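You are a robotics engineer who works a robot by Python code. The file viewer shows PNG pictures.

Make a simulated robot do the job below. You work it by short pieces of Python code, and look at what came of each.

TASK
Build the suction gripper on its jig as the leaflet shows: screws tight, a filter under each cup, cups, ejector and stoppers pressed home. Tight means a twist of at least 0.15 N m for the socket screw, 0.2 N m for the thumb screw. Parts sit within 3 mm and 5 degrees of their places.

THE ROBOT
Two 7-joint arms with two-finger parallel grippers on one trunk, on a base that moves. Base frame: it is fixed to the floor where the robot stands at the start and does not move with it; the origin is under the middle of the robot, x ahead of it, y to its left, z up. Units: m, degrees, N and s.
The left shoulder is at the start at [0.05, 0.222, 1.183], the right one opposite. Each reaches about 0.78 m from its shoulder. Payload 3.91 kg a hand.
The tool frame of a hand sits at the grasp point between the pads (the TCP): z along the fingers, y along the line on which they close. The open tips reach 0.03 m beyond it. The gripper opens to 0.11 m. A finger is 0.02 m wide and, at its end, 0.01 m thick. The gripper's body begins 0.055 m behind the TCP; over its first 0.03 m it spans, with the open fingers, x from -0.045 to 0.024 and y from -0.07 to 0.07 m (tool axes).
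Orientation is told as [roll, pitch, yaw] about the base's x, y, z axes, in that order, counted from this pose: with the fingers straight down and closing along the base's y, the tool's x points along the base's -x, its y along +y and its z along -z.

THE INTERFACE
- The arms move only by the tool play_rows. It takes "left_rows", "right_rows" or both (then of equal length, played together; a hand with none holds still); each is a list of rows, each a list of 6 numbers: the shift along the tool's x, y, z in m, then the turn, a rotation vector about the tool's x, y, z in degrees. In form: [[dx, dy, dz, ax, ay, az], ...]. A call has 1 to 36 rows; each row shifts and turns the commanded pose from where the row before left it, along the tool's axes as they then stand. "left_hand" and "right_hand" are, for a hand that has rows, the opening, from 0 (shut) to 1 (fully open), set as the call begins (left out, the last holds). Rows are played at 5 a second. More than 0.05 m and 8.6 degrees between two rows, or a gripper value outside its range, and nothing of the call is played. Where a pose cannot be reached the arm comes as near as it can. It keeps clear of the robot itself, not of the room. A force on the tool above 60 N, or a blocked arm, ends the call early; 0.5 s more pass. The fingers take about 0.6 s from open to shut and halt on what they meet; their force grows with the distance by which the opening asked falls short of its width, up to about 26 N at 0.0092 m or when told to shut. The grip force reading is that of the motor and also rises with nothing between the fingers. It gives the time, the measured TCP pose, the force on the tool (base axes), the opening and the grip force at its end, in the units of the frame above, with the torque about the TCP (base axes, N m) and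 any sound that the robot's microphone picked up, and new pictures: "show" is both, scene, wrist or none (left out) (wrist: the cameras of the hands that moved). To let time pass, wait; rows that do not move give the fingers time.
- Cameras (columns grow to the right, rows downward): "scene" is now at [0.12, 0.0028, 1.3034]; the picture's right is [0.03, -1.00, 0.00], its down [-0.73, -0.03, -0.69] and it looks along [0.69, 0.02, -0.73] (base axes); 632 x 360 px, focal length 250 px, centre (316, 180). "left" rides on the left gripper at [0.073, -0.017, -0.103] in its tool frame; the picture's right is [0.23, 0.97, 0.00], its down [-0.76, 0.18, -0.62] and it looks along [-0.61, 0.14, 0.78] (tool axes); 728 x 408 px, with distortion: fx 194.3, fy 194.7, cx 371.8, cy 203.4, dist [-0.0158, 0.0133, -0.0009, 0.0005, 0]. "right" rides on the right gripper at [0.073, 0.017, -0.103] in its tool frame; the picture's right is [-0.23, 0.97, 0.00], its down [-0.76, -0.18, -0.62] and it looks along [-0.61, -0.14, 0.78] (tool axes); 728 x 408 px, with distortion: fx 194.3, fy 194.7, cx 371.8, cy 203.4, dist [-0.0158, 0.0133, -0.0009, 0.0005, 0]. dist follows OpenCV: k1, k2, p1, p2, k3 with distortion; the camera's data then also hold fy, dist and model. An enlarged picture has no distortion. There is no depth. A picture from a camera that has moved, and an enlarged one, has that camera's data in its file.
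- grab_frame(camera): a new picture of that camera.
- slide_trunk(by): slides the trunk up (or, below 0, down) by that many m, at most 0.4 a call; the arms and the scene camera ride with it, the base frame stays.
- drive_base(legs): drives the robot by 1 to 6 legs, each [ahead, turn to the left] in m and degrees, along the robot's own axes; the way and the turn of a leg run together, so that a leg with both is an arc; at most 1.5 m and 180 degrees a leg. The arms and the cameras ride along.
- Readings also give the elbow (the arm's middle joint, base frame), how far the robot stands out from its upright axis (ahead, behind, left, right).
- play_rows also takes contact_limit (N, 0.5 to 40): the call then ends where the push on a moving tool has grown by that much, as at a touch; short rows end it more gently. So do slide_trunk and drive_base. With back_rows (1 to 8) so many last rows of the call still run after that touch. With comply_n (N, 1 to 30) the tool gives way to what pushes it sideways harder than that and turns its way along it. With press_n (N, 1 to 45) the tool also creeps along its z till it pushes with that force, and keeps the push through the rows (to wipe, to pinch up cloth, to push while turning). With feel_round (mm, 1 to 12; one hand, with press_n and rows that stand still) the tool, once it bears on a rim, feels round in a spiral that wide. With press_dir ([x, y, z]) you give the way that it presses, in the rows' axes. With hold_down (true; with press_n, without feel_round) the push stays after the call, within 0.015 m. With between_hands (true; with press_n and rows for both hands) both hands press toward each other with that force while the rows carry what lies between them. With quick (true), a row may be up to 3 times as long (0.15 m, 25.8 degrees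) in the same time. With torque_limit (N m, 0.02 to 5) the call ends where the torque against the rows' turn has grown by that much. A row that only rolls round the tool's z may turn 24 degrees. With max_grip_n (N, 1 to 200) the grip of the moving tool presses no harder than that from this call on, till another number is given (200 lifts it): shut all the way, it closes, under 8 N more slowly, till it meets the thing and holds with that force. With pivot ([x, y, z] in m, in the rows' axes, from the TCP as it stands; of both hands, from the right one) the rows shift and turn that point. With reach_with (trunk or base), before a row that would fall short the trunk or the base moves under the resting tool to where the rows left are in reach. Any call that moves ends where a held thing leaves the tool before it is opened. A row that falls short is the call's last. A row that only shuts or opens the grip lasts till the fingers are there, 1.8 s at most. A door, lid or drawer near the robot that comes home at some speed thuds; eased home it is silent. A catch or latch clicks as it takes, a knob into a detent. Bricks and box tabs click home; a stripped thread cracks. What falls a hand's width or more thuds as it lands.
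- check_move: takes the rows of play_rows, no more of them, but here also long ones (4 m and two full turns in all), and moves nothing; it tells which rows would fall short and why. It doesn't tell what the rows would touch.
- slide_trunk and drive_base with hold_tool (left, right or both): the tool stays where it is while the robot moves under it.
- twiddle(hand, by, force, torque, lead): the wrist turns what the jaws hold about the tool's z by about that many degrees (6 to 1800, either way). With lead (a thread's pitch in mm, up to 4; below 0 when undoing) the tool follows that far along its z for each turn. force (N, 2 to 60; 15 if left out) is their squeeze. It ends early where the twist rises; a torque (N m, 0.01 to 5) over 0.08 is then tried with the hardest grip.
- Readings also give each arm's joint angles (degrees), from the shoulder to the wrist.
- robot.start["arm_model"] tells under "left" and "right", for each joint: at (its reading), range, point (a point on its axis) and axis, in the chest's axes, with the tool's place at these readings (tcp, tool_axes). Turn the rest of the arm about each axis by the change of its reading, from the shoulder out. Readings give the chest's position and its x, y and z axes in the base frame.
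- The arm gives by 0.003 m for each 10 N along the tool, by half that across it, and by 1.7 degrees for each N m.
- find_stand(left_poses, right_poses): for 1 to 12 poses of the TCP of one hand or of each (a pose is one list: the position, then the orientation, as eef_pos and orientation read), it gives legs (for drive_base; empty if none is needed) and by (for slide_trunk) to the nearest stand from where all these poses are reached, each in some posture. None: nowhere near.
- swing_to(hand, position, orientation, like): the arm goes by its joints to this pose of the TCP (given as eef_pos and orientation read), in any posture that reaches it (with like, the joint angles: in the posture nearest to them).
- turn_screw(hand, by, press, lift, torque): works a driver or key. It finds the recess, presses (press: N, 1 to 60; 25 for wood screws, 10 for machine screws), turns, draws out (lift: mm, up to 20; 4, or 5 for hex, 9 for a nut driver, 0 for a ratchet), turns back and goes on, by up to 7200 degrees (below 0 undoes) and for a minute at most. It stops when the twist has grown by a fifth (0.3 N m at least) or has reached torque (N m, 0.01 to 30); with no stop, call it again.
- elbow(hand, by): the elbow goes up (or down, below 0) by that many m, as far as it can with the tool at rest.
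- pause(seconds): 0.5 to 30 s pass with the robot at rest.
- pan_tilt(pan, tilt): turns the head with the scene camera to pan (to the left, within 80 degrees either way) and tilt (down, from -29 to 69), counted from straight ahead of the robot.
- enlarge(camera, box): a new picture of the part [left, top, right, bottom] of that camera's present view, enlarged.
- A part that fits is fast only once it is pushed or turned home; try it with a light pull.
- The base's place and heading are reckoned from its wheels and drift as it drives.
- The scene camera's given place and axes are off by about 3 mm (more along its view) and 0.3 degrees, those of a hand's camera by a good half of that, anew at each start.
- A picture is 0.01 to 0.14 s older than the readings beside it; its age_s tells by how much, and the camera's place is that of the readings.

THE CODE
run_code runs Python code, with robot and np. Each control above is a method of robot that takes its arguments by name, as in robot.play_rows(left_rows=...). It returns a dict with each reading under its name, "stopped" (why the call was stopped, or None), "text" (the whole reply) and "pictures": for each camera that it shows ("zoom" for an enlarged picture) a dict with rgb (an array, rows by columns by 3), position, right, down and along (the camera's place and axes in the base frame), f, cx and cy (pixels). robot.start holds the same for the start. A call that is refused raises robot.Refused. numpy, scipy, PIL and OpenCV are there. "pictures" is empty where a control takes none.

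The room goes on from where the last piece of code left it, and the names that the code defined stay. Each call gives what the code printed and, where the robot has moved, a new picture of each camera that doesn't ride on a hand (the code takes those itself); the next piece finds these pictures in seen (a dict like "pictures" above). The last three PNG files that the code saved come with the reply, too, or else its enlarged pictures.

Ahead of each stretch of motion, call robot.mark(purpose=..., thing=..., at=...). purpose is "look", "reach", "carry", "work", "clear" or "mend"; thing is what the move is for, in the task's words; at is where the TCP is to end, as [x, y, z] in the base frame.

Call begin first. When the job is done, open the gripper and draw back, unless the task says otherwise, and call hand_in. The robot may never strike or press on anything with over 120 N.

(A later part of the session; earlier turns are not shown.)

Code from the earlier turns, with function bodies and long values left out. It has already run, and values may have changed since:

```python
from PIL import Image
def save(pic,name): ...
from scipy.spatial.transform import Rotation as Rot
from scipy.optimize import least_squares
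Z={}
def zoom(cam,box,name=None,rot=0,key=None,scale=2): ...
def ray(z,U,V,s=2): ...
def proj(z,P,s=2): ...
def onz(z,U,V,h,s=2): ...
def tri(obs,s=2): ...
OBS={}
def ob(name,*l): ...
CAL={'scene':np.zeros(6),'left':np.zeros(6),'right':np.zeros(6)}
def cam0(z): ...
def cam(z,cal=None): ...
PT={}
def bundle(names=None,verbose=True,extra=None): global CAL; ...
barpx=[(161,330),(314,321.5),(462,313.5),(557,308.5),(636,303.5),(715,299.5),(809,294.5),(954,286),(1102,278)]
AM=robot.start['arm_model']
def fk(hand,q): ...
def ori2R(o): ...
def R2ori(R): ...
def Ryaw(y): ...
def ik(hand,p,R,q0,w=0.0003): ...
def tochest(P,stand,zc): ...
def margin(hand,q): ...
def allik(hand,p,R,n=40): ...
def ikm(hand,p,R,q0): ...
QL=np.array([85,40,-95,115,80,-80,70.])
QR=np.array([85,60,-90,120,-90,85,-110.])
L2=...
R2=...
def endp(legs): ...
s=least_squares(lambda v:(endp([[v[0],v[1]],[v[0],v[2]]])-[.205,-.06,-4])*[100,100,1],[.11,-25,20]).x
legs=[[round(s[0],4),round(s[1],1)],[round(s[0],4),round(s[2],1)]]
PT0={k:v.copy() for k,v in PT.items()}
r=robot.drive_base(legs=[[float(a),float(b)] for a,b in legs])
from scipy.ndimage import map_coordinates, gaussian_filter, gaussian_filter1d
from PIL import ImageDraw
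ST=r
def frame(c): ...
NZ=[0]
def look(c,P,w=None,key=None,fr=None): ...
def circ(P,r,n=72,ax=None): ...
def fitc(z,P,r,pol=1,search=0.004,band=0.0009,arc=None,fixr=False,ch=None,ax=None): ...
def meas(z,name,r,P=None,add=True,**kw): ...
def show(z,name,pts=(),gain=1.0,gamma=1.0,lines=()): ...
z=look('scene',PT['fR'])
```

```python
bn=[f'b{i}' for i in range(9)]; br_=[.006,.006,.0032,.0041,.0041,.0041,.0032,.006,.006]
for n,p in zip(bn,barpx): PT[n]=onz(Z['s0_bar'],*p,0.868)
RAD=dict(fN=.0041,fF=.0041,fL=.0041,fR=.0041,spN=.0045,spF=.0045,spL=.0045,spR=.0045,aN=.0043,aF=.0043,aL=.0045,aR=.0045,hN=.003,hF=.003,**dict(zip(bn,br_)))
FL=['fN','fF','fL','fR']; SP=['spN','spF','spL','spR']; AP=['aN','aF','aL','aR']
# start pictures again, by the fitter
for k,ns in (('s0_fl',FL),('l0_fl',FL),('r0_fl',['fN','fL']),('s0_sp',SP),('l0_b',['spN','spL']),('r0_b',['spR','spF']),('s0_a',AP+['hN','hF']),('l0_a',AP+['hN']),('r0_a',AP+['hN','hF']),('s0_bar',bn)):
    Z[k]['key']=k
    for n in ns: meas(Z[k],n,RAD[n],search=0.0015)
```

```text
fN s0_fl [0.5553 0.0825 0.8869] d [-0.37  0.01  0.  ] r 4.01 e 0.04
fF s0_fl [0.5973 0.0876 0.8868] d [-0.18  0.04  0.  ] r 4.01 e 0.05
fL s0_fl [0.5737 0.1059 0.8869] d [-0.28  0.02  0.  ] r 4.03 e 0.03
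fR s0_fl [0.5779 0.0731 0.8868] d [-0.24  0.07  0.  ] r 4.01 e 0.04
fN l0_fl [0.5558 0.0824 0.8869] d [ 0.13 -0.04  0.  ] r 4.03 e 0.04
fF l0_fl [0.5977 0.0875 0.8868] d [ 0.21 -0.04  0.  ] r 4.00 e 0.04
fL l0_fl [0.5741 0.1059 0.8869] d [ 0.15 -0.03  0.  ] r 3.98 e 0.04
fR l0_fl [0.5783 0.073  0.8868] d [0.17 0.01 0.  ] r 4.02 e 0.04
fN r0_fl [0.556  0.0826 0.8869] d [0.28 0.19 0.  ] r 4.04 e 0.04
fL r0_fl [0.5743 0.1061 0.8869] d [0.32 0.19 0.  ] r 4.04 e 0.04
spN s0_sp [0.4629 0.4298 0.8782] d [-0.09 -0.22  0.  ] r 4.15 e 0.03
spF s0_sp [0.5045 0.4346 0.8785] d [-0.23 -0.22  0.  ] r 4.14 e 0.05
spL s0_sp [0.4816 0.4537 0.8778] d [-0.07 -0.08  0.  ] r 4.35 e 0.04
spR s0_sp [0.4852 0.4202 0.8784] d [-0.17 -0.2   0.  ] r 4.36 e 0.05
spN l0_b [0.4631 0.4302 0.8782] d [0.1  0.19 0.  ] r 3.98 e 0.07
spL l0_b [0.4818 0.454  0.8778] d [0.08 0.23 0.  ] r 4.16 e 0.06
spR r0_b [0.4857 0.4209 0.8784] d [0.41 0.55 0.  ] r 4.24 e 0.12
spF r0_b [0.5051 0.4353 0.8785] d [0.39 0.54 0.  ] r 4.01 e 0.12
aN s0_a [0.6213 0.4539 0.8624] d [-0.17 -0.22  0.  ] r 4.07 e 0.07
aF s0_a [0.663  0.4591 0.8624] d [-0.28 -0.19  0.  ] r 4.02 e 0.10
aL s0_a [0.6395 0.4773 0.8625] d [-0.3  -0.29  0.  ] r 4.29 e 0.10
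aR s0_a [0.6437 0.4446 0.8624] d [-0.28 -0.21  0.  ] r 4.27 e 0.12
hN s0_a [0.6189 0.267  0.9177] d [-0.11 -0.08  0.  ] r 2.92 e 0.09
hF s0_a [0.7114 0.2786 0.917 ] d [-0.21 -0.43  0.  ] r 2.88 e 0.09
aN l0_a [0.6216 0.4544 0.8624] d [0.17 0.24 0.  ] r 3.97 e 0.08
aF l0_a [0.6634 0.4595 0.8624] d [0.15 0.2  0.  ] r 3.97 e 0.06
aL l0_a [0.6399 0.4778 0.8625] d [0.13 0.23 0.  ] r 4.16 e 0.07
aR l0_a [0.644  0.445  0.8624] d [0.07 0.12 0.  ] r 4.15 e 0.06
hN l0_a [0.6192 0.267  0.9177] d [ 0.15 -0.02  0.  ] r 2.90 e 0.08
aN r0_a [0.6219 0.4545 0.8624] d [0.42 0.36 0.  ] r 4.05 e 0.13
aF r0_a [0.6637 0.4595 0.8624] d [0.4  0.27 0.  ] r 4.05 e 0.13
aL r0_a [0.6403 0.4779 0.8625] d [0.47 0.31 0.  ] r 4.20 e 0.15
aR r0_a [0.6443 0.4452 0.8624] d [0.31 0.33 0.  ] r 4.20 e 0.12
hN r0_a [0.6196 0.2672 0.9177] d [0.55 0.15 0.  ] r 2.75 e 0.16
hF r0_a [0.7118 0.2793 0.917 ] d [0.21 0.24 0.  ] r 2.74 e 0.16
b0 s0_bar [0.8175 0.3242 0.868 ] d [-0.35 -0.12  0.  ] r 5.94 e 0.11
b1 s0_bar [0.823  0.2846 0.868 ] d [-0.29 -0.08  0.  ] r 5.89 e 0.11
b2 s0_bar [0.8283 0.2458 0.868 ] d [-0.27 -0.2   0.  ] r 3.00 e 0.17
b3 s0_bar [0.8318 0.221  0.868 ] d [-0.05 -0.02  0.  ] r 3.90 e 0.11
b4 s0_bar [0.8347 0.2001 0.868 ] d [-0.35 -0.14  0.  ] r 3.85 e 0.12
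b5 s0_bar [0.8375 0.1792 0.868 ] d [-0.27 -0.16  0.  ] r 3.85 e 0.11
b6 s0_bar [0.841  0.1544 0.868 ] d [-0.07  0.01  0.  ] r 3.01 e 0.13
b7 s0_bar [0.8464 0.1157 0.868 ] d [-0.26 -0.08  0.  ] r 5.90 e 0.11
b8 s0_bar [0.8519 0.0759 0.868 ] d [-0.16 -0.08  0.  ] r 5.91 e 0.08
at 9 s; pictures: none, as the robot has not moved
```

```python
FR={c:frame(c) for c in ('scene','left','right')}
sh=np.array([-0.004,0,0])
def grp(c,ns,w=None,search=0.006,shift=np.zeros(3),**kw):
    z=look(c,np.mean([PT[n] for n in ns],0)+shift,w=w)
    for n in ns: meas(z,n,RAD[n],P=PT[n]+shift,search=search,**kw)
    return z
zz=[]
for c,ns,w in (('scene',FL,None),('left',FL,None),('right',FL,None),('left',SP,None),('scene',AP,None),('left',AP,None),('scene',['hN','hF'],None),('left',['hN','hF'],None),('scene',bn,.33),('left',bn,.33),('right',bn,.36)):
    zz.append(grp(c,ns,w,shift=sh))
def sheet(zs,name,cols=3,**kw):
    ims=[]
    for z in zs: show(z,'/tmp/t.png',**kw); ims.append(Image.open('/tmp/t.png').resize((640,360),Image.LANCZOS))
    S=Image.new('RGB',(640*cols,360*((len(ims)+cols-1)//cols)))
    for i,im in enumerate(ims): S.paste(im,(640*(i%cols),360*(i//cols)))
    S.save(name)
sheet(zz,'z1.png',gamma=0.7)
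```

```text
fN s2 [0.5508 0.0829 0.8869] d [-0.91  0.44  0.  ] r 4.10 e 0.03
fF s2 [0.5926 0.0881 0.8868] d [-0.89  0.49  0.  ] r 4.09 e 0.03
fL s2 [0.5691 0.1063 0.8869] d [-0.89  0.43  0.  ] r 4.08 e 0.03
fR s2 [0.5732 0.0736 0.8868] d [-0.93  0.57  0.  ] r 4.09 e 0.03
fN l3 [0.5517 0.0827 0.8869] d [0.03 0.3  0.  ] r 3.93 e 0.03
fF l3 [0.5934 0.0877 0.8868] d [-0.04  0.18  0.  ] r 3.92 e 0.04
fL l3 [0.57   0.1061 0.8869] d [0.05 0.21 0.  ] r 3.94 e 0.03
fR l3 [0.574  0.0733 0.8868] d [-0.05  0.31  0.  ] r 3.93 e 0.04
fN r4 [0.5507 0.084  0.8869] d [-0.92  1.56  0.  ] r 4.12 e 0.02
fF r4 [0.5927 0.0892 0.8868] d [-0.77  1.6   0.  ] r 4.11 e 0.03
fL r4 [0.5692 0.1075 0.8869] d [-0.82  1.6   0.  ] r 4.13 e 0.02
fR r4 [0.5732 0.0747 0.8868] d [-0.88  1.66  0.  ] r 4.12 e 0.02
spN l5 [0.4597 0.4291 0.8782] d [ 0.69 -0.83  0.  ] r 4.13 e 0.04
spF l5 [0.5014 0.434  0.8785] d [ 0.67 -0.85  0.  ] r 4.09 e 0.05
spL l5 [0.478  0.4528 0.8778] d [ 0.35 -0.95  0.  ] r 4.32 e 0.05
spR l5 [0.482  0.4196 0.8784] d [ 0.66 -0.79  0.  ] r 4.33 e 0.03
aN s6 [0.6168 0.4543 0.8624] d [-0.65  0.12  0.  ] r 4.17 e 0.05
aF s6 [0.6586 0.4593 0.8624] d [-0.67  0.05  0.  ] r 4.17 e 0.04
aL s6 [0.6351 0.4776 0.8625] d [-0.67  0.04  0.  ] r 4.38 e 0.06
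aR s6 [0.6392 0.4449 0.8624] d [-0.79  0.06  0.  ] r 4.38 e 0.04
aN l7 [0.6179 0.4529 0.8624] d [ 0.41 -1.2   0.  ] r 4.03 e 0.08
aF l7 [0.6595 0.458  0.8624] d [ 0.25 -1.3   0.  ] r 4.02 e 0.06
aL l7 [0.6361 0.4762 0.8625] d [ 0.35 -1.41  0.  ] r 4.26 e 0.08
aR l7 [0.6401 0.4436 0.8624] d [ 0.19 -1.26  0.  ] r 4.24 e 0.08
hN s8 [0.6142 0.2671 0.9177] d [-0.84  0.11  0.  ] r 3.04 e 0.07
hF s8 [0.7064 0.2789 0.917 ] d [-1.17 -0.17  0.  ] r 3.02 e 0.07
hN l9 [0.615  0.2667 0.9177] d [ 0.01 -0.36  0.  ] r 3.07 e 0.06
hF l9 [0.7066 0.2774 0.917 ] d [-0.97 -1.63  0.  ] r 2.54 e 0.09
b0 s10 [0.8127 0.3247 0.868 ] d [-1.16  0.32  0.  ] r 6.04 e 0.10
b1 s10 [0.818  0.2849 0.868 ] d [-1.27  0.21  0.  ] r 6.03 e 0.08
b2 s10 [0.8233 0.2461 0.868 ] d [-1.23  0.09  0.  ] r 3.16 e 0.13
b3 s10 [0.8267 0.2213 0.868 ] d [-1.16  0.31  0.  ] r 3.98 e 0.10
b4 s10 [0.8295 0.2005 0.868 ] d [-1.5  0.2  0. ] r 3.98 e 0.11
b5 s10 [0.8324 0.1795 0.868 ] d [-1.32  0.19  0.  ] r 4.00 e 0.10
b6 s10 [0.8358 0.1547 0.868 ] d [-1.29  0.33  0.  ] r 3.19 e 0.08
b7 s10 [0.8411 0.116  0.868 ] d [-1.54  0.27  0.  ] r 6.00 e 0.06
b8 s10 [0.8465 0.0762 0.868 ] d [-1.55  0.22  0.  ] r 5.97 e 0.11
b0 l11 [0.8193 0.3285 0.868 ] d [5.51 4.19 0.  ] r 6.35 e 0.05
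b1 l11 [0.8187 0.2836 0.868 ] d [-0.64 -1.    0.  ] r 5.93 e 0.08
b2 l11 [0.824  0.2451 0.868 ] d [-0.59 -0.92  0.  ] r 3.11 e 0.05
b3 l11 [0.8274 0.2202 0.868 ] d [-0.51 -0.78  0.  ] r 3.93 e 0.06
b4 l11 [0.8302 0.1994 0.868 ] d [-0.86 -0.84  0.  ] r 3.95 e 0.07
b5 l11 [0.833  0.1786 0.868 ] d [-0.7  -0.75  0.  ] r 3.92 e 0.06
b6 l11 [0.8364 0.1538 0.868 ] d [-0.64 -0.61  0.  ] r 3.07 e 0.07
b7 l11 [0.8418 0.1151 0.868 ] d [-0.89 -0.66  0.  ] r 5.94 e 0.08
b8 l11 [0.8471 0.0754 0.868 ] d [-0.89 -0.59  0.  ] r 5.93 e 0.08
b0 r12 [0.8133 0.3253 0.868 ] d [-0.47  1.    0.  ] r 5.49 e 0.07
b1 r12 [0.8185 0.2862 0.868 ] d [-0.81  1.52  0.  ] r 6.03 e 0.09
b2 r12 [0.8237 0.2472 0.868 ] d [-0.8   1.24  0.  ] r 3.16 e 0.12
b3 r12 [0.8271 0.2223 0.868 ] d [-0.78  1.28  0.  ] r 3.93 e 0.14
b4 r12 [0.8299 0.2014 0.868 ] d [-1.09  1.11  0.  ] r 3.90 e 0.12
b5 r12 [0.8327 0.1805 0.868 ] d [-0.99  1.15  0.  ] r 3.92 e 0.11
b6 r12 [0.8361 0.1556 0.868 ] d [-0.96  1.19  0.  ] r 3.10 e 0.09
b7 r12 [0.8414 0.1168 0.868 ] d [-1.23  1.06  0.  ] r 5.94 e 0.11
b8 r12 [0.8468 0.077  0.868 ] d [-1.25  0.99  0.  ] r 5.89 e 0.13
at 9 s; pictures: t.png, z1.png
```

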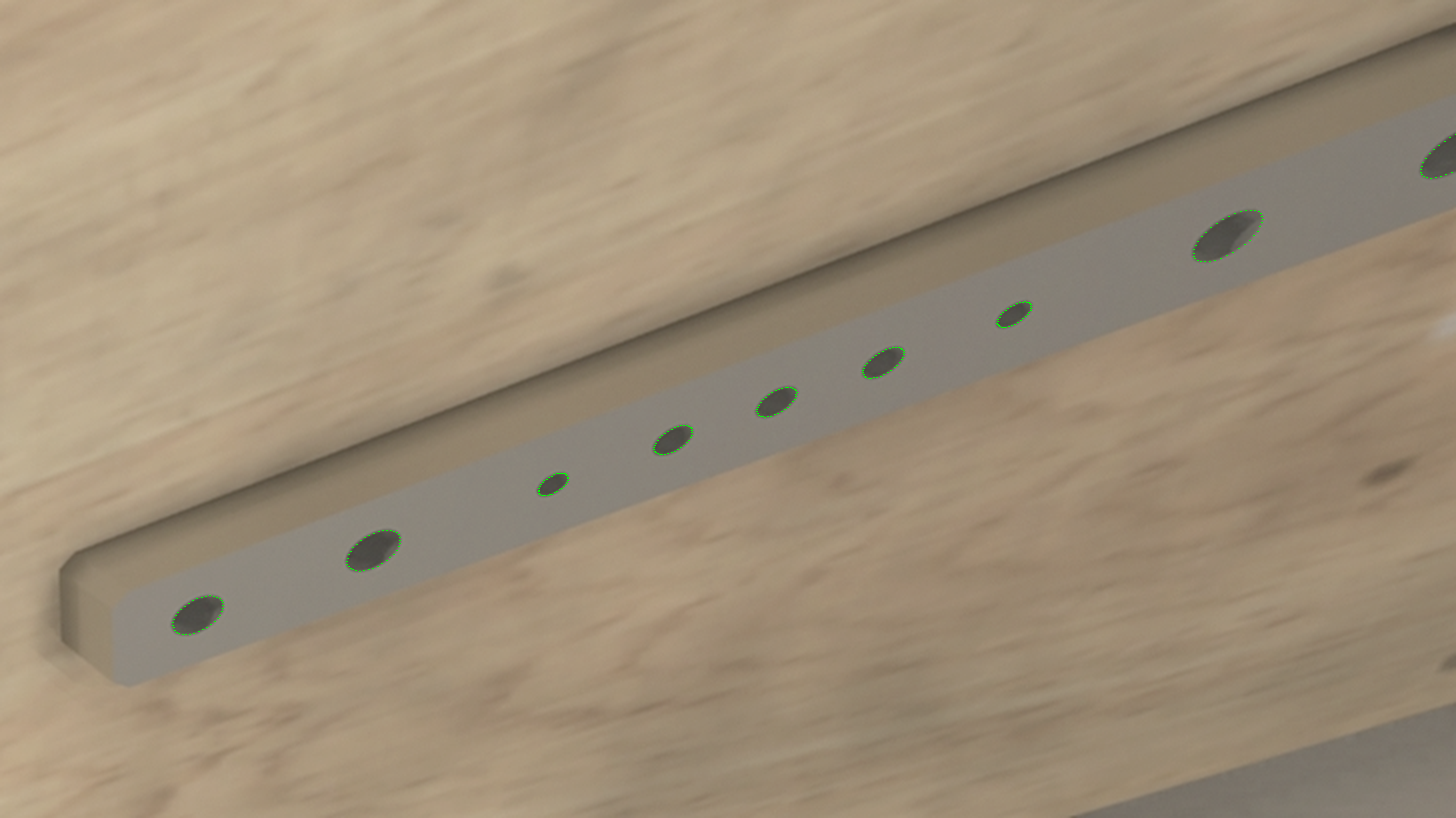

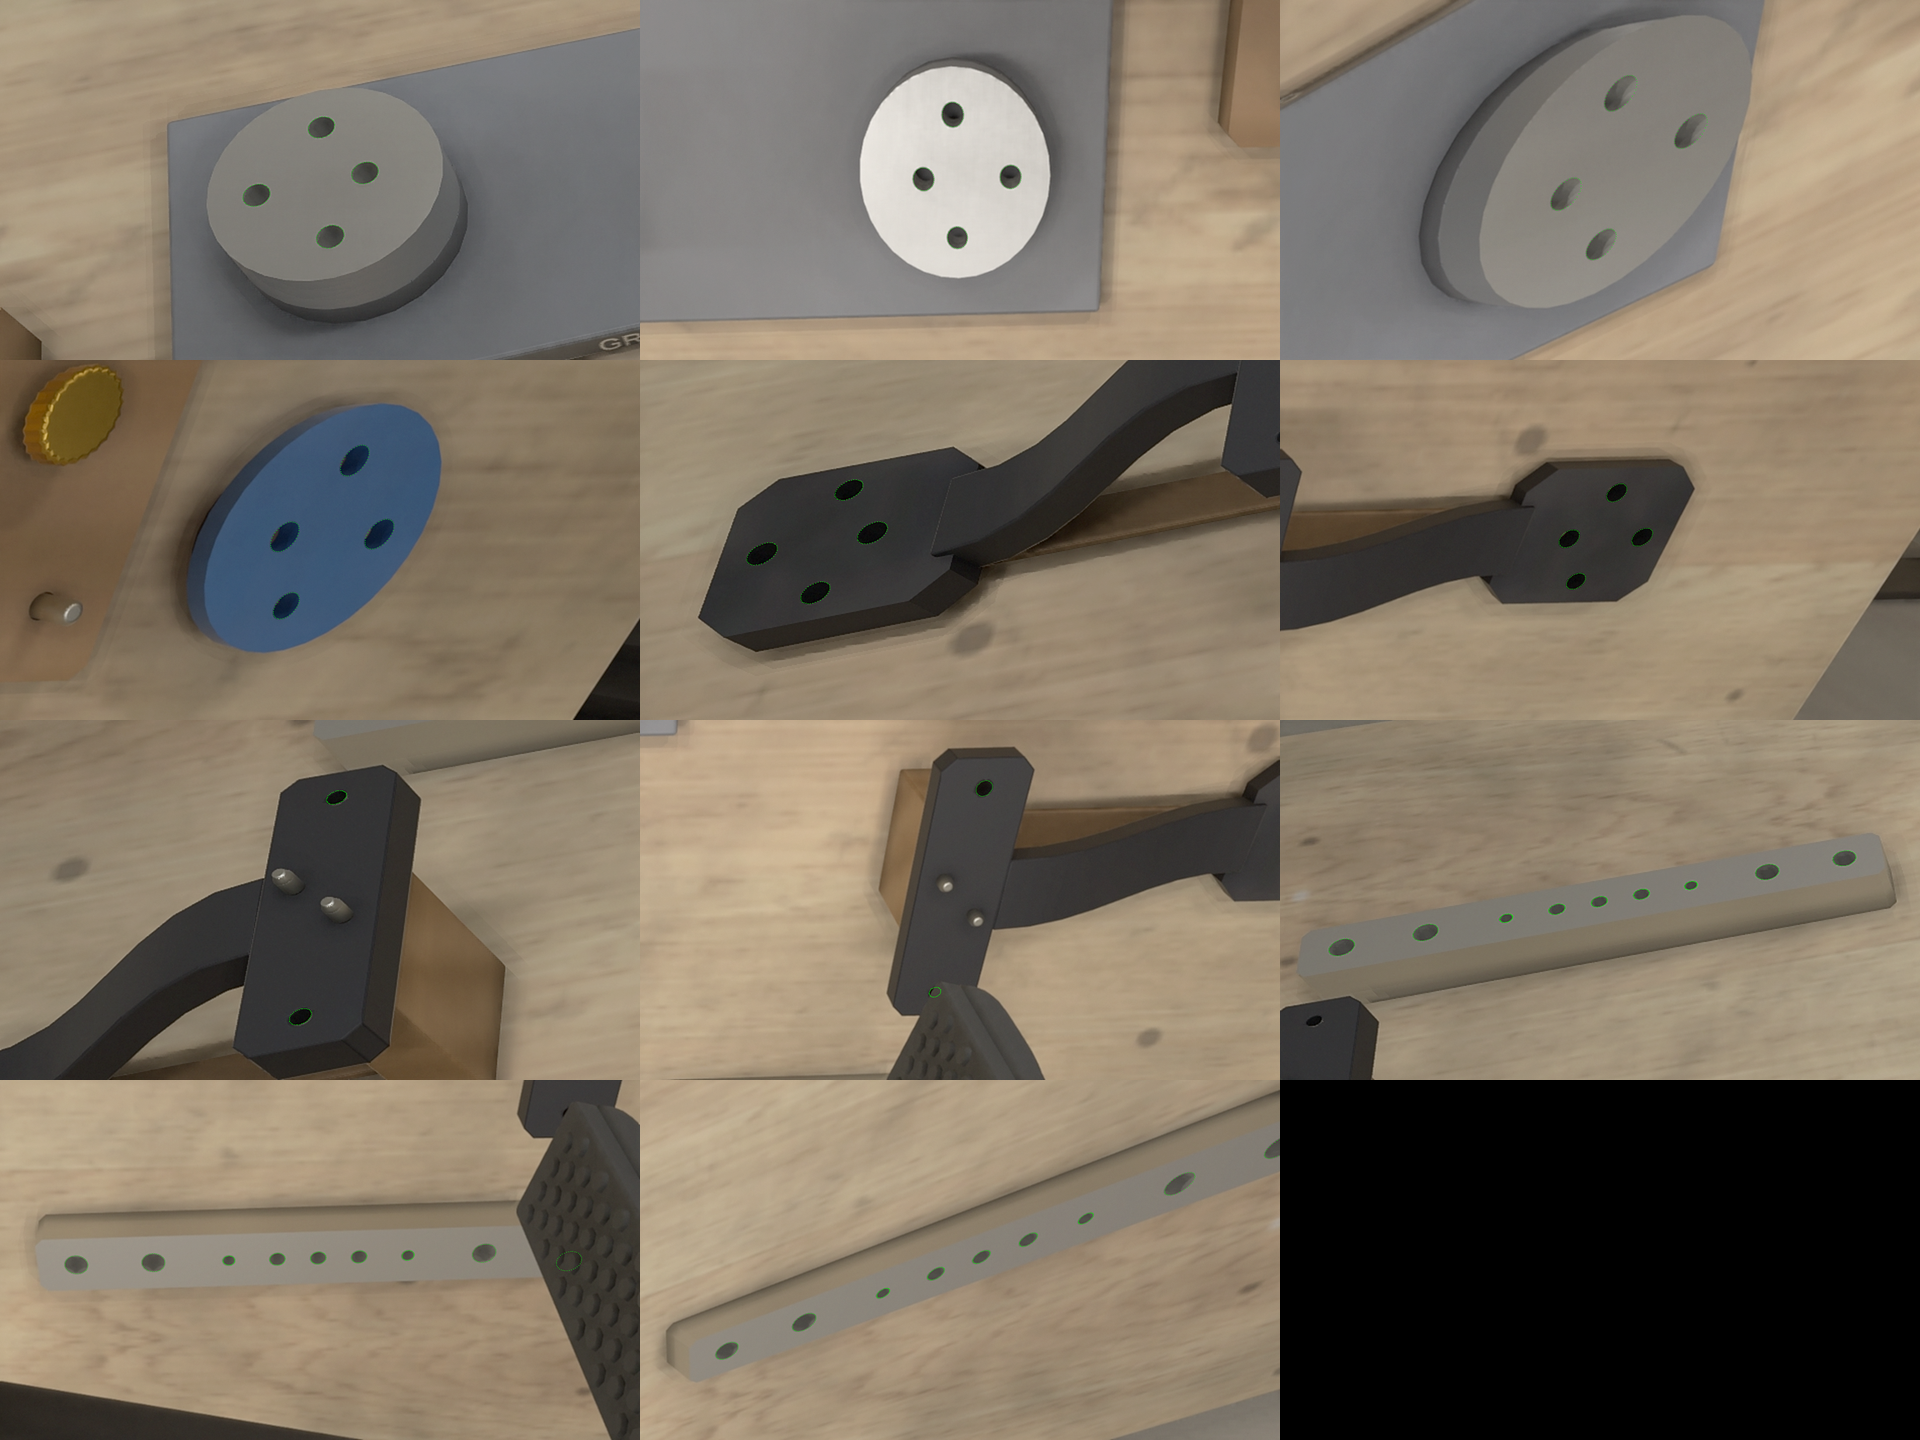

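```python
def drop(n,k): OBS[n]=[o for o in OBS[n] if o[0]!=k]
drop('hF','l9');drop('b0','l11');drop('b0','r12')
import io
def render(z,pts=(),gain=1.0,gamma=1.0,lines=()):
    a=np.asarray(z['rgb']).astype(float)/255; a=(np.clip(a*gain,0,1)**gamma*255).astype(np.uint8)
    im=Image.fromarray(a); im=im.resize((im.width*2,im.height*2),Image.LANCZOS); d=ImageDraw.Draw(im)
    for c in z.get('draw',[]):
        for u,v in proj(z,c)[::2]: d.point((u,v),fill=(0,255,0)); d.point((u+1,v),fill=(0,255,0))
    for L_ in lines: d.line([tuple(p) for p in proj(z,np.array(L_))],fill=(0,255,255))
    for P in pts:
        u,v=proj(z,P); d.line([u-6,v,u+6,v],fill=(255,0,255)); d.line([u,v-6,u,v+6],fill=(255,0,255))
    return im
def show(z,name,pts=(),**kw): render(z,pts,**kw).save(name)
def sheet(zs,name,cols=2,**kw):
    S=Image.new('RGB',(728*cols,408*((len(zs)+cols-1)//cols)))
    for i,z in enumerate(zs): S.paste(render(z,**kw).resize((728,408),Image.LANCZOS),(728*(i%cols),408*(i//cols)))
    S.save(name)
z1=look('left',(PT['pinA']+PT['thB'])/2+[0,-.02,0]); show(z1,'z1.png')
z2=look('scene',(PT['pinA']+PT['thB'])/2+[0,-.02,0],w=.2); show(z2,'z2.png')
z3=look('right',PT['ej'],w=.26); show(z3,'z3.png'); print(z1['key'],z2['key'],z3['key'])
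```

```text
l13 s14 r15
at 9 s; pictures: z1.png, z2.png, z3.png
```

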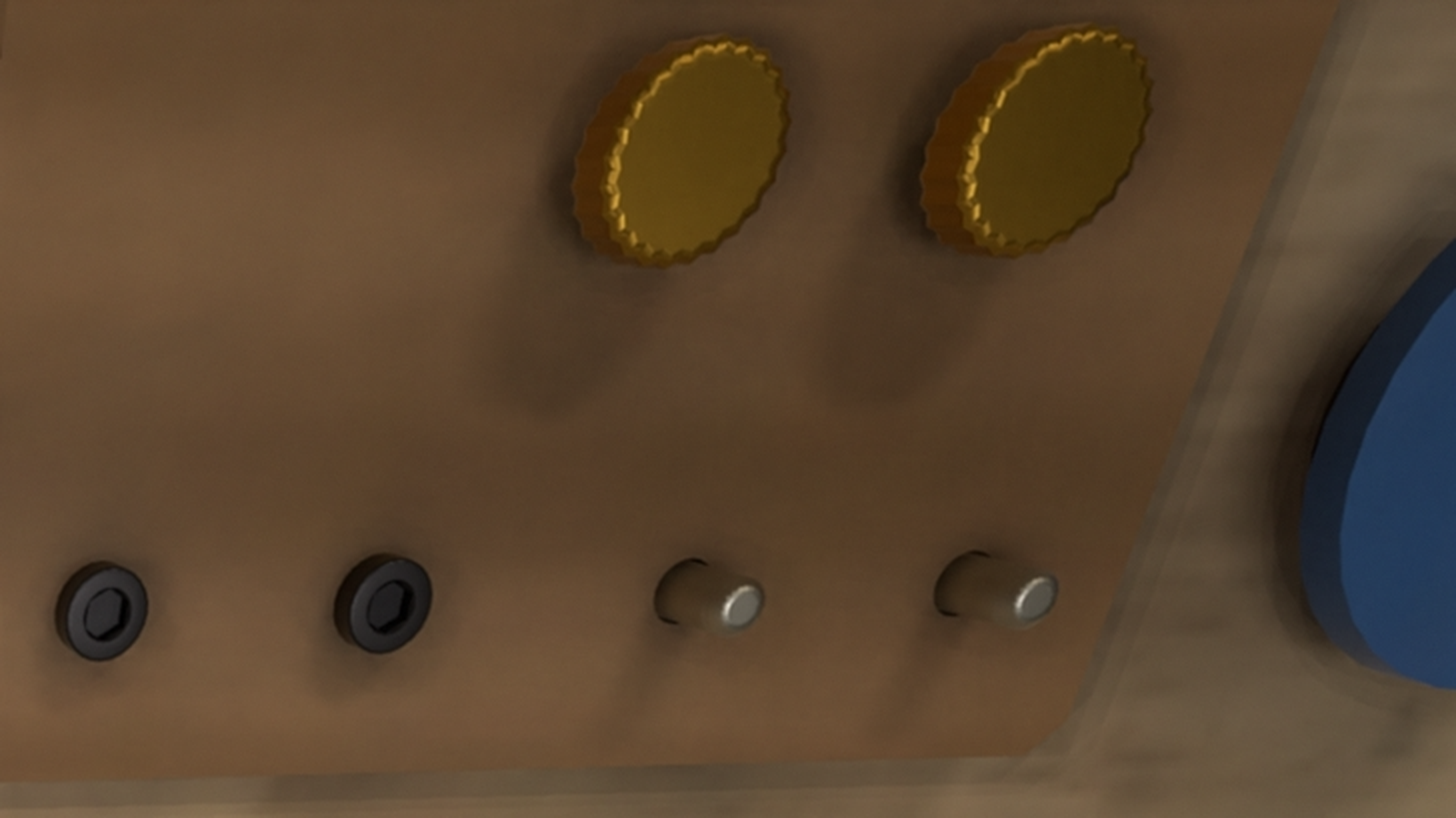

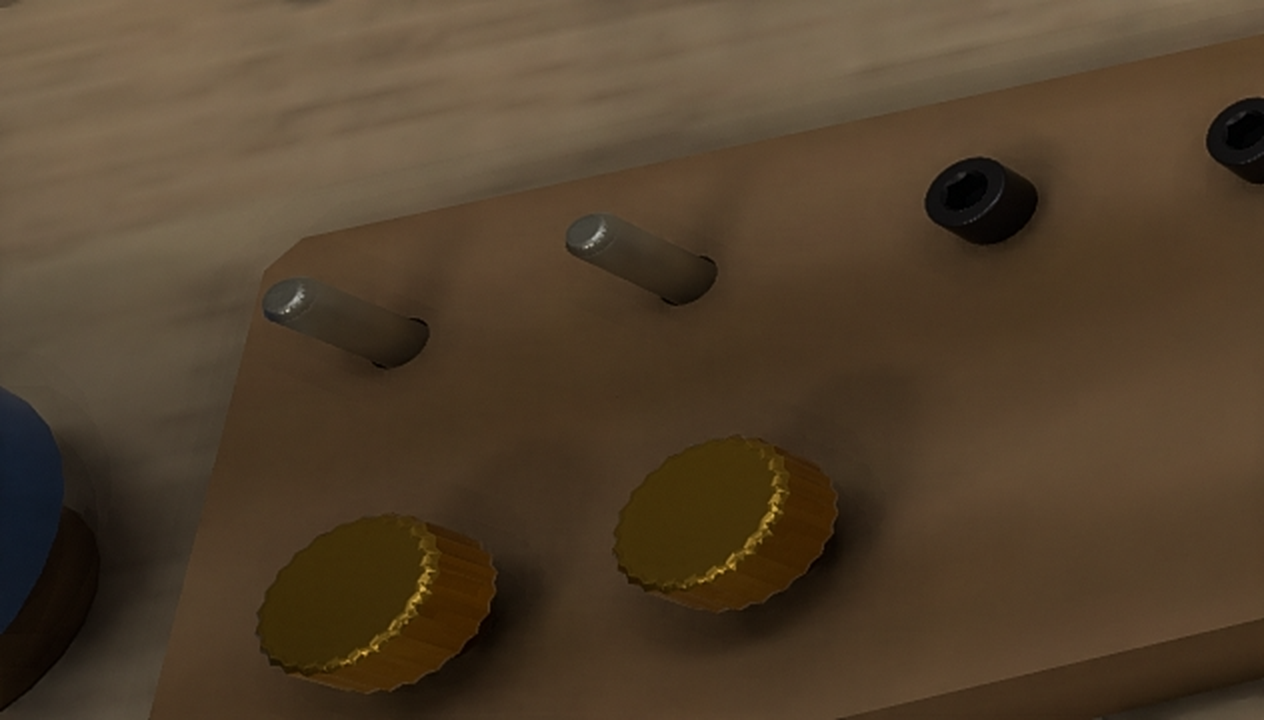

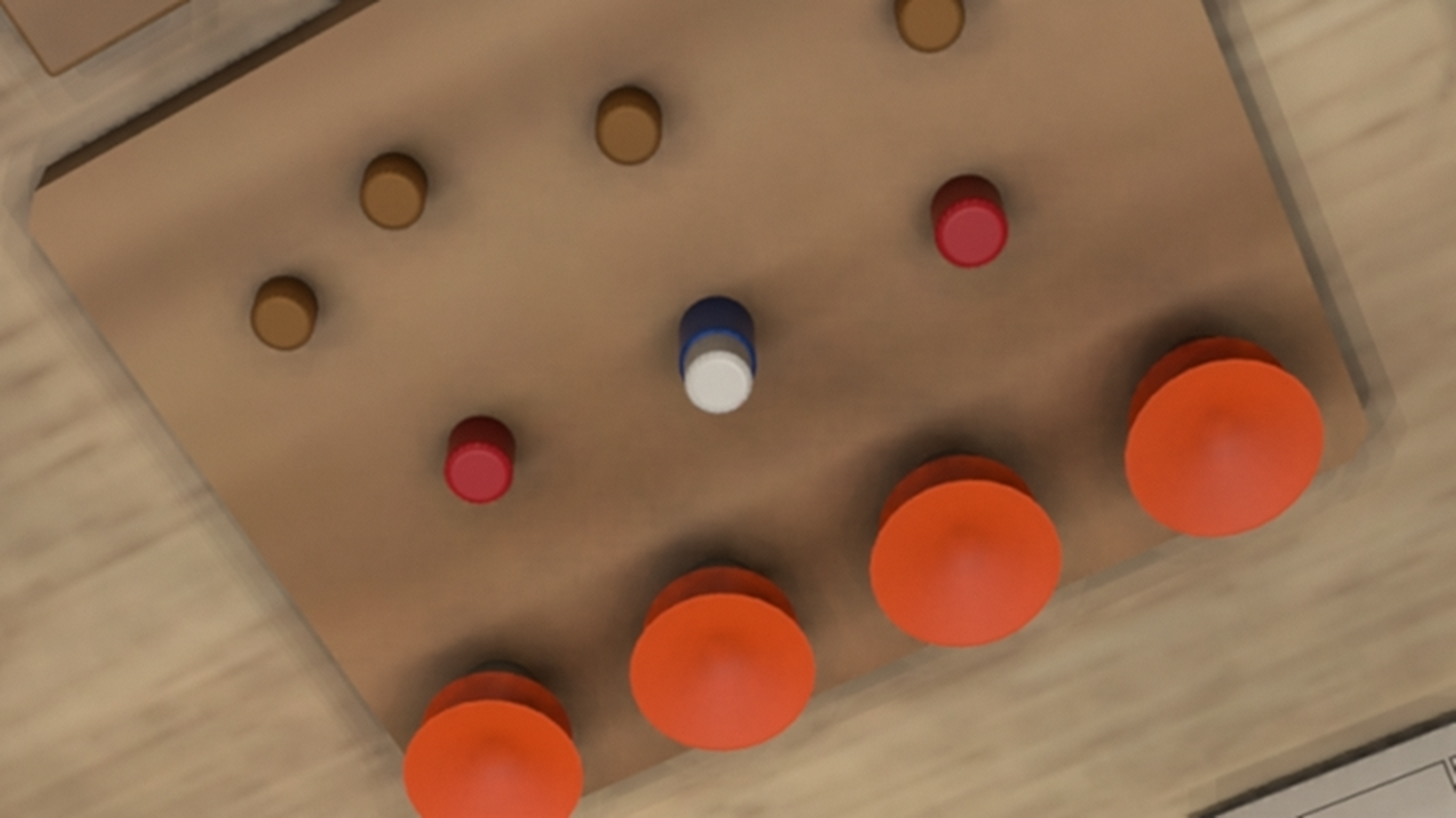

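```python
ob('pinA',('l13',1035,598),('s14',286,301)); ob('pinB',('l13',741,606),('s14',587.5,235))
ob('scrA',('l13',389,607),('s14',965,190)); ob('scrB',('l13',105,614))
ob('thA',('l13',1058,141),('s14',346,595)); ob('thB',('l13',699,151),('s14',700,514))
ob('flt2',('r15',629,133)); ob('flt3',('r15',393,198)); ob('flt4',('r15',283.5,319))
ob('stp1',('r15',971,233));ob('stp2',('r15',479,469));ob('ej',('r15',719,382))
CUP=['cup1','cup2','cup3','cup4']
for n in CUP: RAD[n]=0.0175
for n in CUP[:3]: meas(Z['r15'],n,.0175,P=PT[n]+sh,pol=0,search=.003)
zl=look('left',PT['cup2'],w=.3); zs=look('scene',PT['cup2']+[0,-.02,0],w=.24)
for z in (zl,zs):
    for n in CUP: meas(z,n,.0175,P=PT[n]+sh,pol=0,search=.003)
for k in ('s0_c','l0_c','r0_c'):
    Z[k]['key']=k
    for n in CUP: meas(Z[k],n,.0175,pol=0,search=.001)
sheet([zl,zs,Z['r15'],Z['l0_c']],'z1.png')
T0=np.zeros(6)
def cam(z,cal=None,t0=None):
    c=(cal or CAL)[z['cam']]
    if '_c0' not in z: z['_c0']=cam0(z)
    p,R=z['_c0']; p,R=p+R@c[:3], R@Rot.from_rotvec(c[3:]).as_matrix()
    if z.get('ep',1)==0:
        t=T0 if t0 is None else t0; Q=Rot.from_rotvec(t[3:]).as_matrix(); p,R=Q@p+t[:3],Q@R
    return p,R
LEVEL=[FL,SP,bn,CUP,['flt1','flt2','flt3','flt4'],['stp1','stp2'],['scrA','scrB'],['pinA','pinB'],['thA','thB']]
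EXTRA=[]
def bundle(verbose=(),skip=()):
    global CAL,T0
    names=[n for n in OBS if len(OBS[n])>=2 and n not in skip]; idx={n:i for i,n in enumerate(names)}
    x0=np.concatenate([CAL['scene'],CAL['left'],CAL['right'],T0]+[PT[n] if n in PT else tri(OBS[n])[0] for n in names])
    sig=np.concatenate([[.003,.003,.005],np.radians([.3]*3),[.0017,.0017,.0027],np.radians([.17]*3),[.0017,.0017,.0027],np.radians([.17]*3),[.01,.01,.0003],np.radians([.05,.05,1])])
    keys=sorted({o[0] for n in names for o in OBS[n]}); ki={k:i for i,k in enumerate(keys)}
    O=[(n,k,U,V) for n in names for k,U,V in OBS[n]]
    oi=np.array([idx[o[0]] for o in O]); ok=np.array([ki[o[1]] for o in O]); ff=np.array([Z[o[1]]['f'] for o in O])
    xy=np.array([[(U/2-Z[k]['cx'])/Z[k]['f'],(V/2-Z[k]['cy'])/Z[k]['f']] for n,k,U,V in O])
    def f(x,det=False):
        cal={'scene':x[:6],'left':x[6:12],'right':x[12:18]}
        C=[cam(Z[k],cal,x[18:24]) for k in keys]; p=np.array([c[0] for c in C])[ok]; R=np.array([c[1] for c in C])[ok]
        P=x[24:].reshape(-1,3); q=np.einsum('ni,nij->nj',P[oi]-p,R); e=q[:,:2]-xy*q[:,2:]
        if det: return e*1000
        s=np.hypot(0.00012,q[:,2]*0.5/ff); r=[x[:24]/sig,(e/s[:,None]).ravel()]
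        for g in LEVEL:
            h=np.array([P[idx[n],2] for n in g if n in idx])
            if len(h)>1: r.append((h-h.mean())/0.0001)
        for ex in EXTRA: r.append(np.atleast_1d(ex({n:P[i] for n,i in idx.items()},cal)))
        return np.concatenate(r)
    s=least_squares(f,x0,x_scale=0.001,loss='soft_l1',f_scale=2.0,max_nfev=25)
    x=s.x; CAL={'scene':x[:6],'left':x[6:12],'right':x[12:18]}; T0=x[18:24]
    for n,i in idx.items(): PT[n]=x[24+3*i:27+3*i].copy()
    D=f(x,True); sd=np.sqrt(np.diag(np.linalg.pinv(s.jac.T@s.jac)))
    for j,c in enumerate(CAL): print(c,(CAL[c][:3]*1000).round(2),np.degrees(CAL[c][3:]).round(3),'sd',(sd[6*j:6*j+3]*1000).round(2))
    print('T0',(T0[:3]*1000).round(2),np.degrees(T0[3:]).round(3))
    print('rms mm %.3f'%np.sqrt((D**2).sum(1).mean()),[(o[0],o[1],e.round(2).tolist()) for o,e in zip(O,D) if np.linalg.norm(e)>0.5])
    for n in (names if verbose=='all' else verbose): i=idx[n]; print(n,PT[n],(sd[24+3*i:27+3*i]*1000).round(1))
bundle('all')
```

```text
cup1 r15 [ 0.6912 -0.238   0.8884] d [-0.98  0.2   0.  ] r 17.49 e 0.03
cup2 r15 [ 0.697  -0.2877  0.8885] d [-1.02 -0.06  0.  ] r 17.49 e 0.04
cup3 r15 [ 0.7032 -0.3375  0.8883] d [-1.19  0.12  0.  ] r 17.50 e 0.04
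cup1 l16 [ 0.6922 -0.2381  0.8884] d [0.03 0.04 0.  ] r 17.53 e 0.06
cup2 l16 [ 0.6982 -0.2878  0.8885] d [ 0.12 -0.2   0.  ] r 17.55 e 0.07
cup3 l16 [ 0.7043 -0.3379  0.8883] d [-0.04 -0.32  0.  ] r 17.57 e 0.07
cup4 l16 [ 0.7104 -0.3877  0.8884] d [-0.17 -0.39  0.  ] r 17.47 e 0.09
cup1 s17 [ 0.691  -0.2375  0.8884] d [-1.1   0.67  0.  ] r 17.43 e 0.04
cup2 s17 [ 0.6969 -0.287   0.8885] d [-1.16  0.63  0.  ] r 17.40 e 0.04
cup3 s17 [ 0.7032 -0.3367  0.8883] d [-1.16  0.83  0.  ] r 17.42 e 0.05
cup4 s17 [ 0.7092 -0.3863  0.8884] d [-1.29  1.04  0.  ] r 17.36 e 0.07
cup1 s0_c [ 0.6963 -0.2382  0.8884] d [ 0.13 -0.04  0.  ] r 17.41 e 0.09
cup2 s0_c [ 0.7022 -0.2878  0.8885] d [ 0.12 -0.15  0.  ] r 17.41 e 0.09
cup3 s0_c [ 0.7086 -0.3377  0.8883] d [ 0.26 -0.12  0.  ] r 17.41 e 0.09
cup4 s0_c [ 0.7148 -0.3874  0.8884] d [ 0.25 -0.05  0.  ] r 17.43 e 0.11
cup1 l0_c [ 0.6967 -0.2383  0.8884] d [ 0.54 -0.12  0.  ] r 17.51 e 0.10
cup2 l0_c [ 0.7026 -0.2878  0.8885] d [ 0.53 -0.15  0.  ] r 17.54 e 0.11
cup3 l0_c [ 0.7089 -0.3377  0.8883] d [ 0.54 -0.1   0.  ] r 17.54 e 0.13
cup4 l0_c [ 0.7151 -0.3873  0.8884] d [0.59 0.03 0.  ] r 17.46 e 0.14
cup1 r0_c [ 0.6966 -0.2381  0.8884] d [0.51 0.09 0.  ] r 17.43 e 0.08
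cup2 r0_c [ 0.7026 -0.2877  0.8885] d [ 0.53 -0.02  0.  ] r 17.50 e 0.10
cup3 r0_c [ 0.7089 -0.3375  0.8883] d [0.54 0.13 0.  ] r 17.43 e 0.09
cup4 r0_c [ 0.7149 -0.387   0.8884] d [0.42 0.31 0.  ] r 17.34 e 0.13
scene [ 1.85  0.85 -0.56] [-0.111 -0.187  0.133] sd [1.22 0.63 0.62]
left [ 1.    1.38 -1.8 ] [-0.2   -0.049  0.085] sd [1.34 1.1  1.16]
right [-1.03 -2.21 -0.92] [-0.092  0.041  0.198] sd [1.34 1.18 1.23]
T0 [-5.75  0.92  0.3 ] [-0.034 -0.005 -0.038]
rms mm 0.264 [('key6', 'r0_k', [-0.46, -0.23]), ('spN', 'l0_b', [-0.63, 0.03]), ('spL', 'l0_b', [-0.7, -0.1])]
fN [0.5515 0.0842 0.8861] [1.8 1.4 2.7]
fL [0.57   0.1077 0.8861] [1.9 1.5 2.7]
fF [0.5935 0.0893 0.8861] [2.  1.5 2.7]
fR [0.5739 0.0748 0.8861] [1.9 1.4 2.7]
pinA [0.5104 0.3541 0.8892] [1.6 2.5 2.7]
pinB [0.5159 0.309  0.8893] [1.6 2.3 2.7]
scrA [0.5221 0.2585 0.878 ] [1.7 2.1 2.7]
scrB [0.5273 0.2134 0.878 ] [1.7 1.9 2.7]
thA [0.4577 0.3275 0.8893] [1.4 2.4 2.6]
thB [0.4637 0.2772 0.8894] [1.4 2.2 2.6]
flt1 [ 0.6064 -0.2641  0.868 ] [2.1 1.7 2.8]
flt2 [ 0.6067 -0.3188  0.868 ] [2.1 1.9 2.8]
flt3 [ 0.6025 -0.3616  0.868 ] [2.1 2.1 2.8]
flt4 [ 0.6161 -0.3896  0.868 ] [2.2 2.2 2.8]
stp1 [ 0.6442 -0.2691  0.8704] [2.3 1.7 2.8]
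stp2 [ 0.6557 -0.3684  0.8704] [2.4 2.1 2.8]
ej [ 0.6504 -0.3191  0.8799] [2.3 1.9 2.8]
cup1 [ 0.6922 -0.2386  0.8875] [2.5 1.6 2.7]
cup2 [ 0.6981 -0.2885  0.8875] [2.6 1.8 2.7]
cup3 [ 0.7041 -0.3384  0.8875] [2.6 2.  2.7]
cup4 [ 0.7102 -0.3884  0.8874] [2.6 2.3 2.7]
aN [0.6197 0.4592 0.8606] [2.2 3.1 2.9]
aF [0.6618 0.4643 0.8607] [2.4 3.1 2.9]
aL [0.6383 0.4829 0.8606] [2.3 3.2 2.9]
aR [0.6421 0.4496 0.8607] [2.3 3.  2.9]
hN [0.6162 0.27   0.9166] [2.1 2.1 2.5]
hF [0.7085 0.2812 0.9168] [2.7 2.3 2.6]
studN [0.6549 0.2665 0.9236] [2.4 2.1 2.5]
studF [0.6686 0.2841 0.9238] [2.4 2.2 2.5]
key6 [ 0.5041 -0.3531  0.867 ] [1.7 2.1 2.8]
keytip [ 0.498 -0.307  0.863] [1.6 1.9 2.8]
knot [0.6054 0.4199 0.8446] [2.1 2.9 3. ]
spN [0.4595 0.4349 0.8765] [1.4 2.9 2.7]
spL [0.4781 0.4585 0.8765] [1.5 3.  2.7]
spR [0.4821 0.4252 0.8765] [1.5 2.9 2.7]
spF [0.5017 0.4398 0.8765] [1.6 3.  2.7]
b0 [0.8149 0.3265 0.8683] [3.2 2.4 2.9]
b1 [0.8203 0.2865 0.8683] [3.2 2.2 2.9]
b2 [0.8255 0.2475 0.8683] [3.3 2.1 2.9]
b3 [0.8289 0.2225 0.8683] [3.3 2.  2.9]
b4 [0.8317 0.2016 0.8683] [3.3 1.9 2.9]
b5 [0.8344 0.1806 0.8683] [3.3 1.8 2.9]
b6 [0.8378 0.1556 0.8683] [3.3 1.7 2.9]
b7 [0.843  0.1167 0.8683] [3.3 1.6 2.9]
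b8 [0.8483 0.0767 0.8683] [3.4 1.4 2.9]
at 9 s; pictures: z1.png
```

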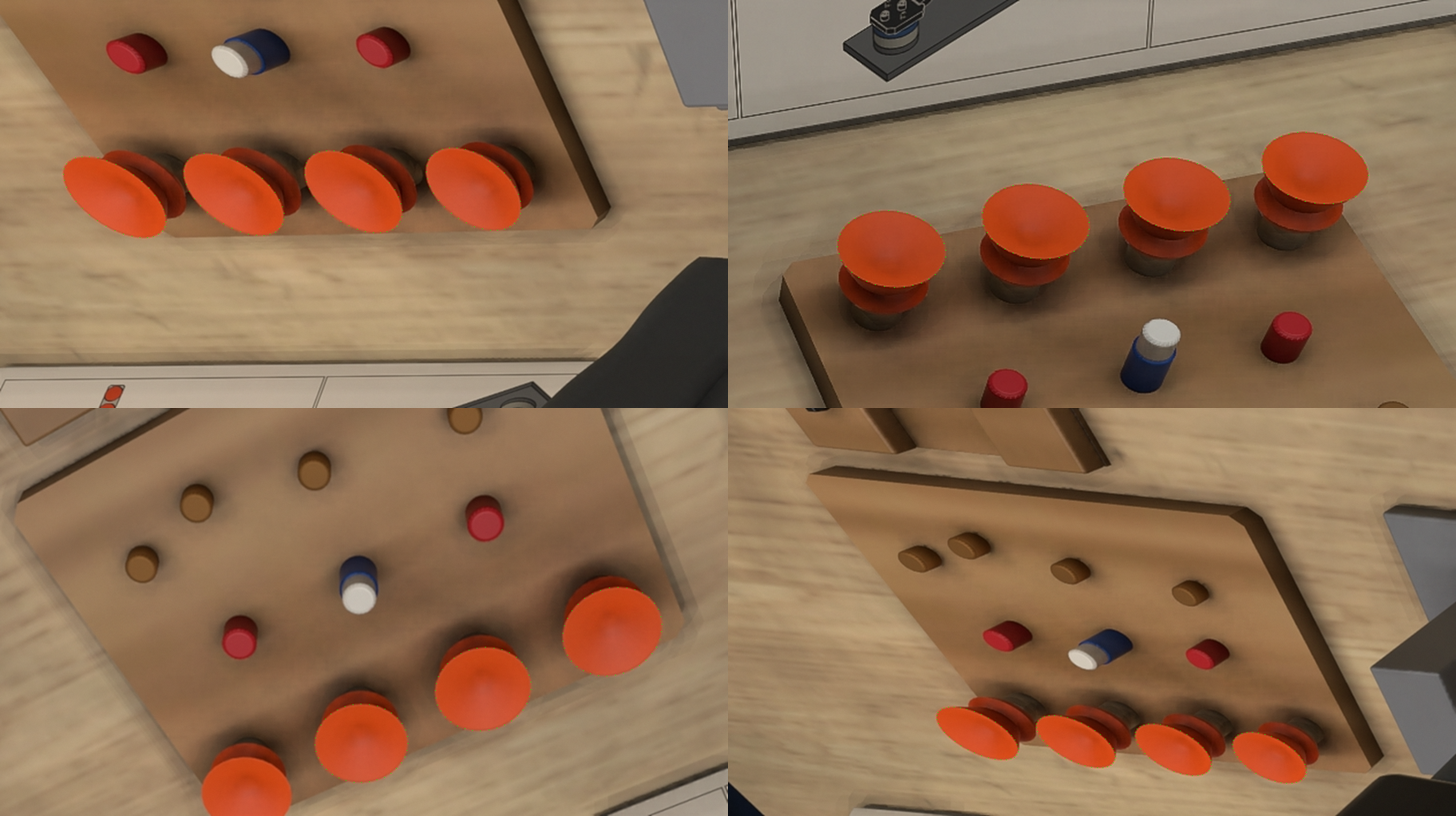

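```python
def upd(r):
    global ST
    ST=r; return r
def pose(h,r=None):
    r=r or ST; return np.array(r[h+'_eef_pos'],float),ori2R(r[h+'_orientation'])
def chest():
    return np.array(ST['chest position']),np.array(ST['chest axes']).T
def w2c(P,R):
    c,C=chest(); return C.T@(np.array(P)-c),C.T@R
def c2w(P):
    c,C=chest(); return C@P+c
print(np.array(ST['chest axes']), pose('left')[0], c2w(fk('left',ST['left_joint angles'])[0]))
TH=float(np.degrees(np.arctan2(*(PT['b0']-PT['b8'])[[0,1]]*[-1,1]))); print('yaw of bar',TH,'jig',np.degrees(np.arctan2(*(PT['fF']-PT['fN'])[[1,0]])),'cups',np.degrees(np.arctan2(*(PT['cup1']-PT['cup4'])[[0,1]]*[-1,1])))
TH=7.0
tgt=np.array([PT['pinB'][0],PT['pinB'][1],0.985])
qT,ep=ikm('left',*w2c(tgt,Ryaw(TH)),QL); print(qT.round(0),ep,c2w(fk('left',qT)[2][3]))
q0=np.array(ST['left_joint angles'])
for s in np.linspace(0,1,11):
    P,R,pts=fk('left',q0+(qT-q0)*s); print(round(s,1),c2w(P),R[:,2].round(2),c2w(pts[3]))
print(robot.check_move(left_rows=[[0,0.2,0.2,0,0,0]])['text'])
```

```text
[[ 0.9911 -0.1328  0.    ]
 [ 0.1328  0.9911  0.    ]
 [ 0.      0.      1.    ]] [0.5602 0.0968 1.213 ] [0.5592 0.0973 1.212 ]
yaw of bar 7.629099887586871 jig 6.903098340269445 cups 6.872028304235331
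[ 91. 101. -92. 128.  89. -89.  41.] 0.004355715632091474 [0.267  0.4551 1.1811]
0.0 [0.5592 0.0973 1.212 ] [ 0. -0. -1.] [0.4106 0.3423 1.365 ]
0.1 [0.57   0.1574 1.2107] [ 0.06  0.09 -0.99] [0.3712 0.3618 1.3711]
0.2 [0.5696 0.217  1.2059] [ 0.08  0.14 -0.99] [0.3334 0.3808 1.3671]
0.3 [0.5605 0.2704 1.1936] [ 0.09  0.17 -0.98] [0.2995 0.3985 1.3537]
0.4 [0.5468 0.313  1.1722] [ 0.08  0.16 -0.98] [0.2716 0.4143 1.3327]
0.5 [0.5329 0.3419 1.1426] [ 0.07  0.14 -0.99] [0.2513 0.4278 1.3063]
0.6 [0.5218 0.3564 1.1079] [ 0.05  0.1  -0.99] [0.2394 0.4385 1.277 ]
0.7 [0.5152 0.3572 1.0719] [ 0.04  0.06 -1.  ] [0.2361 0.4465 1.2475]
0.8 [0.5129 0.3471 1.0379] [ 0.02  0.02 -1.  ] [0.2405 0.4517 1.2203]
0.9 [0.5137 0.3296 1.0086] [ 0.01  0.   -1.  ] [0.2515 0.4544 1.1976]
1.0 [0.5159 0.309  0.985 ] [-0. -0. -1.] [0.267  0.4551 1.1811]
every row is in reach
at 9 s; pictures: scene
```

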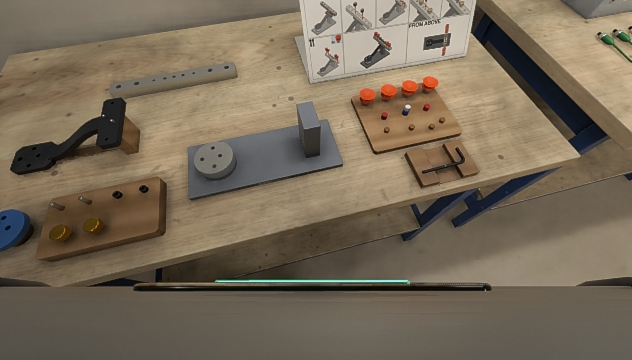

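```python
def brief(r,h):
    print('t',r['time_s'],h,r[h+'_eef_pos'],r[h+'_orientation'],'F',r[h+'_wrist_force'],'T',r[h+'_ft_torque'],'gap',r[h+'_finger_gap'],'grip',r[h+'_grasp_force'],'q',r[h+'_joint angles'],'chest z',r['chest position'][2],'stopped:',r['stopped'])
    std=('time_s','left_','right_','trunk','robot x','stands','chest','head pan')
    ex=[l for l in r['text'].split('\n') if l.strip() and not l.startswith(std)]
    if ex: print('   >>',' | '.join(ex))
TH=6.9
tgt=np.array([PT['pinB'][0],PT['pinB'][1],0.965])
qT,ep=ikm('left',*w2c(tgt,Ryaw(TH)),QL); print(qT.round(0))
robot.mark(purpose='reach',thing='first dowel pin',at=tgt.round(4).tolist())
r=upd(robot.swing_to(hand='left',position=tgt.tolist(),orientation=[0,0,TH],like=qT.round(1).tolist())); brief(r,'left')
save(frame('left'),'z1.png')
z=look('left',(PT['pinA']+PT['pinB'])/2,w=.16); show(z,'z2.png',[PT['pinA'],PT['pinB']]); print(z['key'])
```

```text
[ 85. 101. -91. 128.  87. -84.  41.]
t 13.3 left [0.5158, 0.3092, 0.9661] [0.0, -0.1, 7.0] F [-0.5, -0.5, -0.1] T [0.02, -0.01, 0.0] gap 0.1099 grip 0.0 q [76.2, 101.1, -83.6, 127.9, 87.6, -82.7, 41.6] chest z 1.1789 stopped: None
   >> stops so far: 1
l18
at 13 s; pictures: scene, z1.png, z2.png
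```

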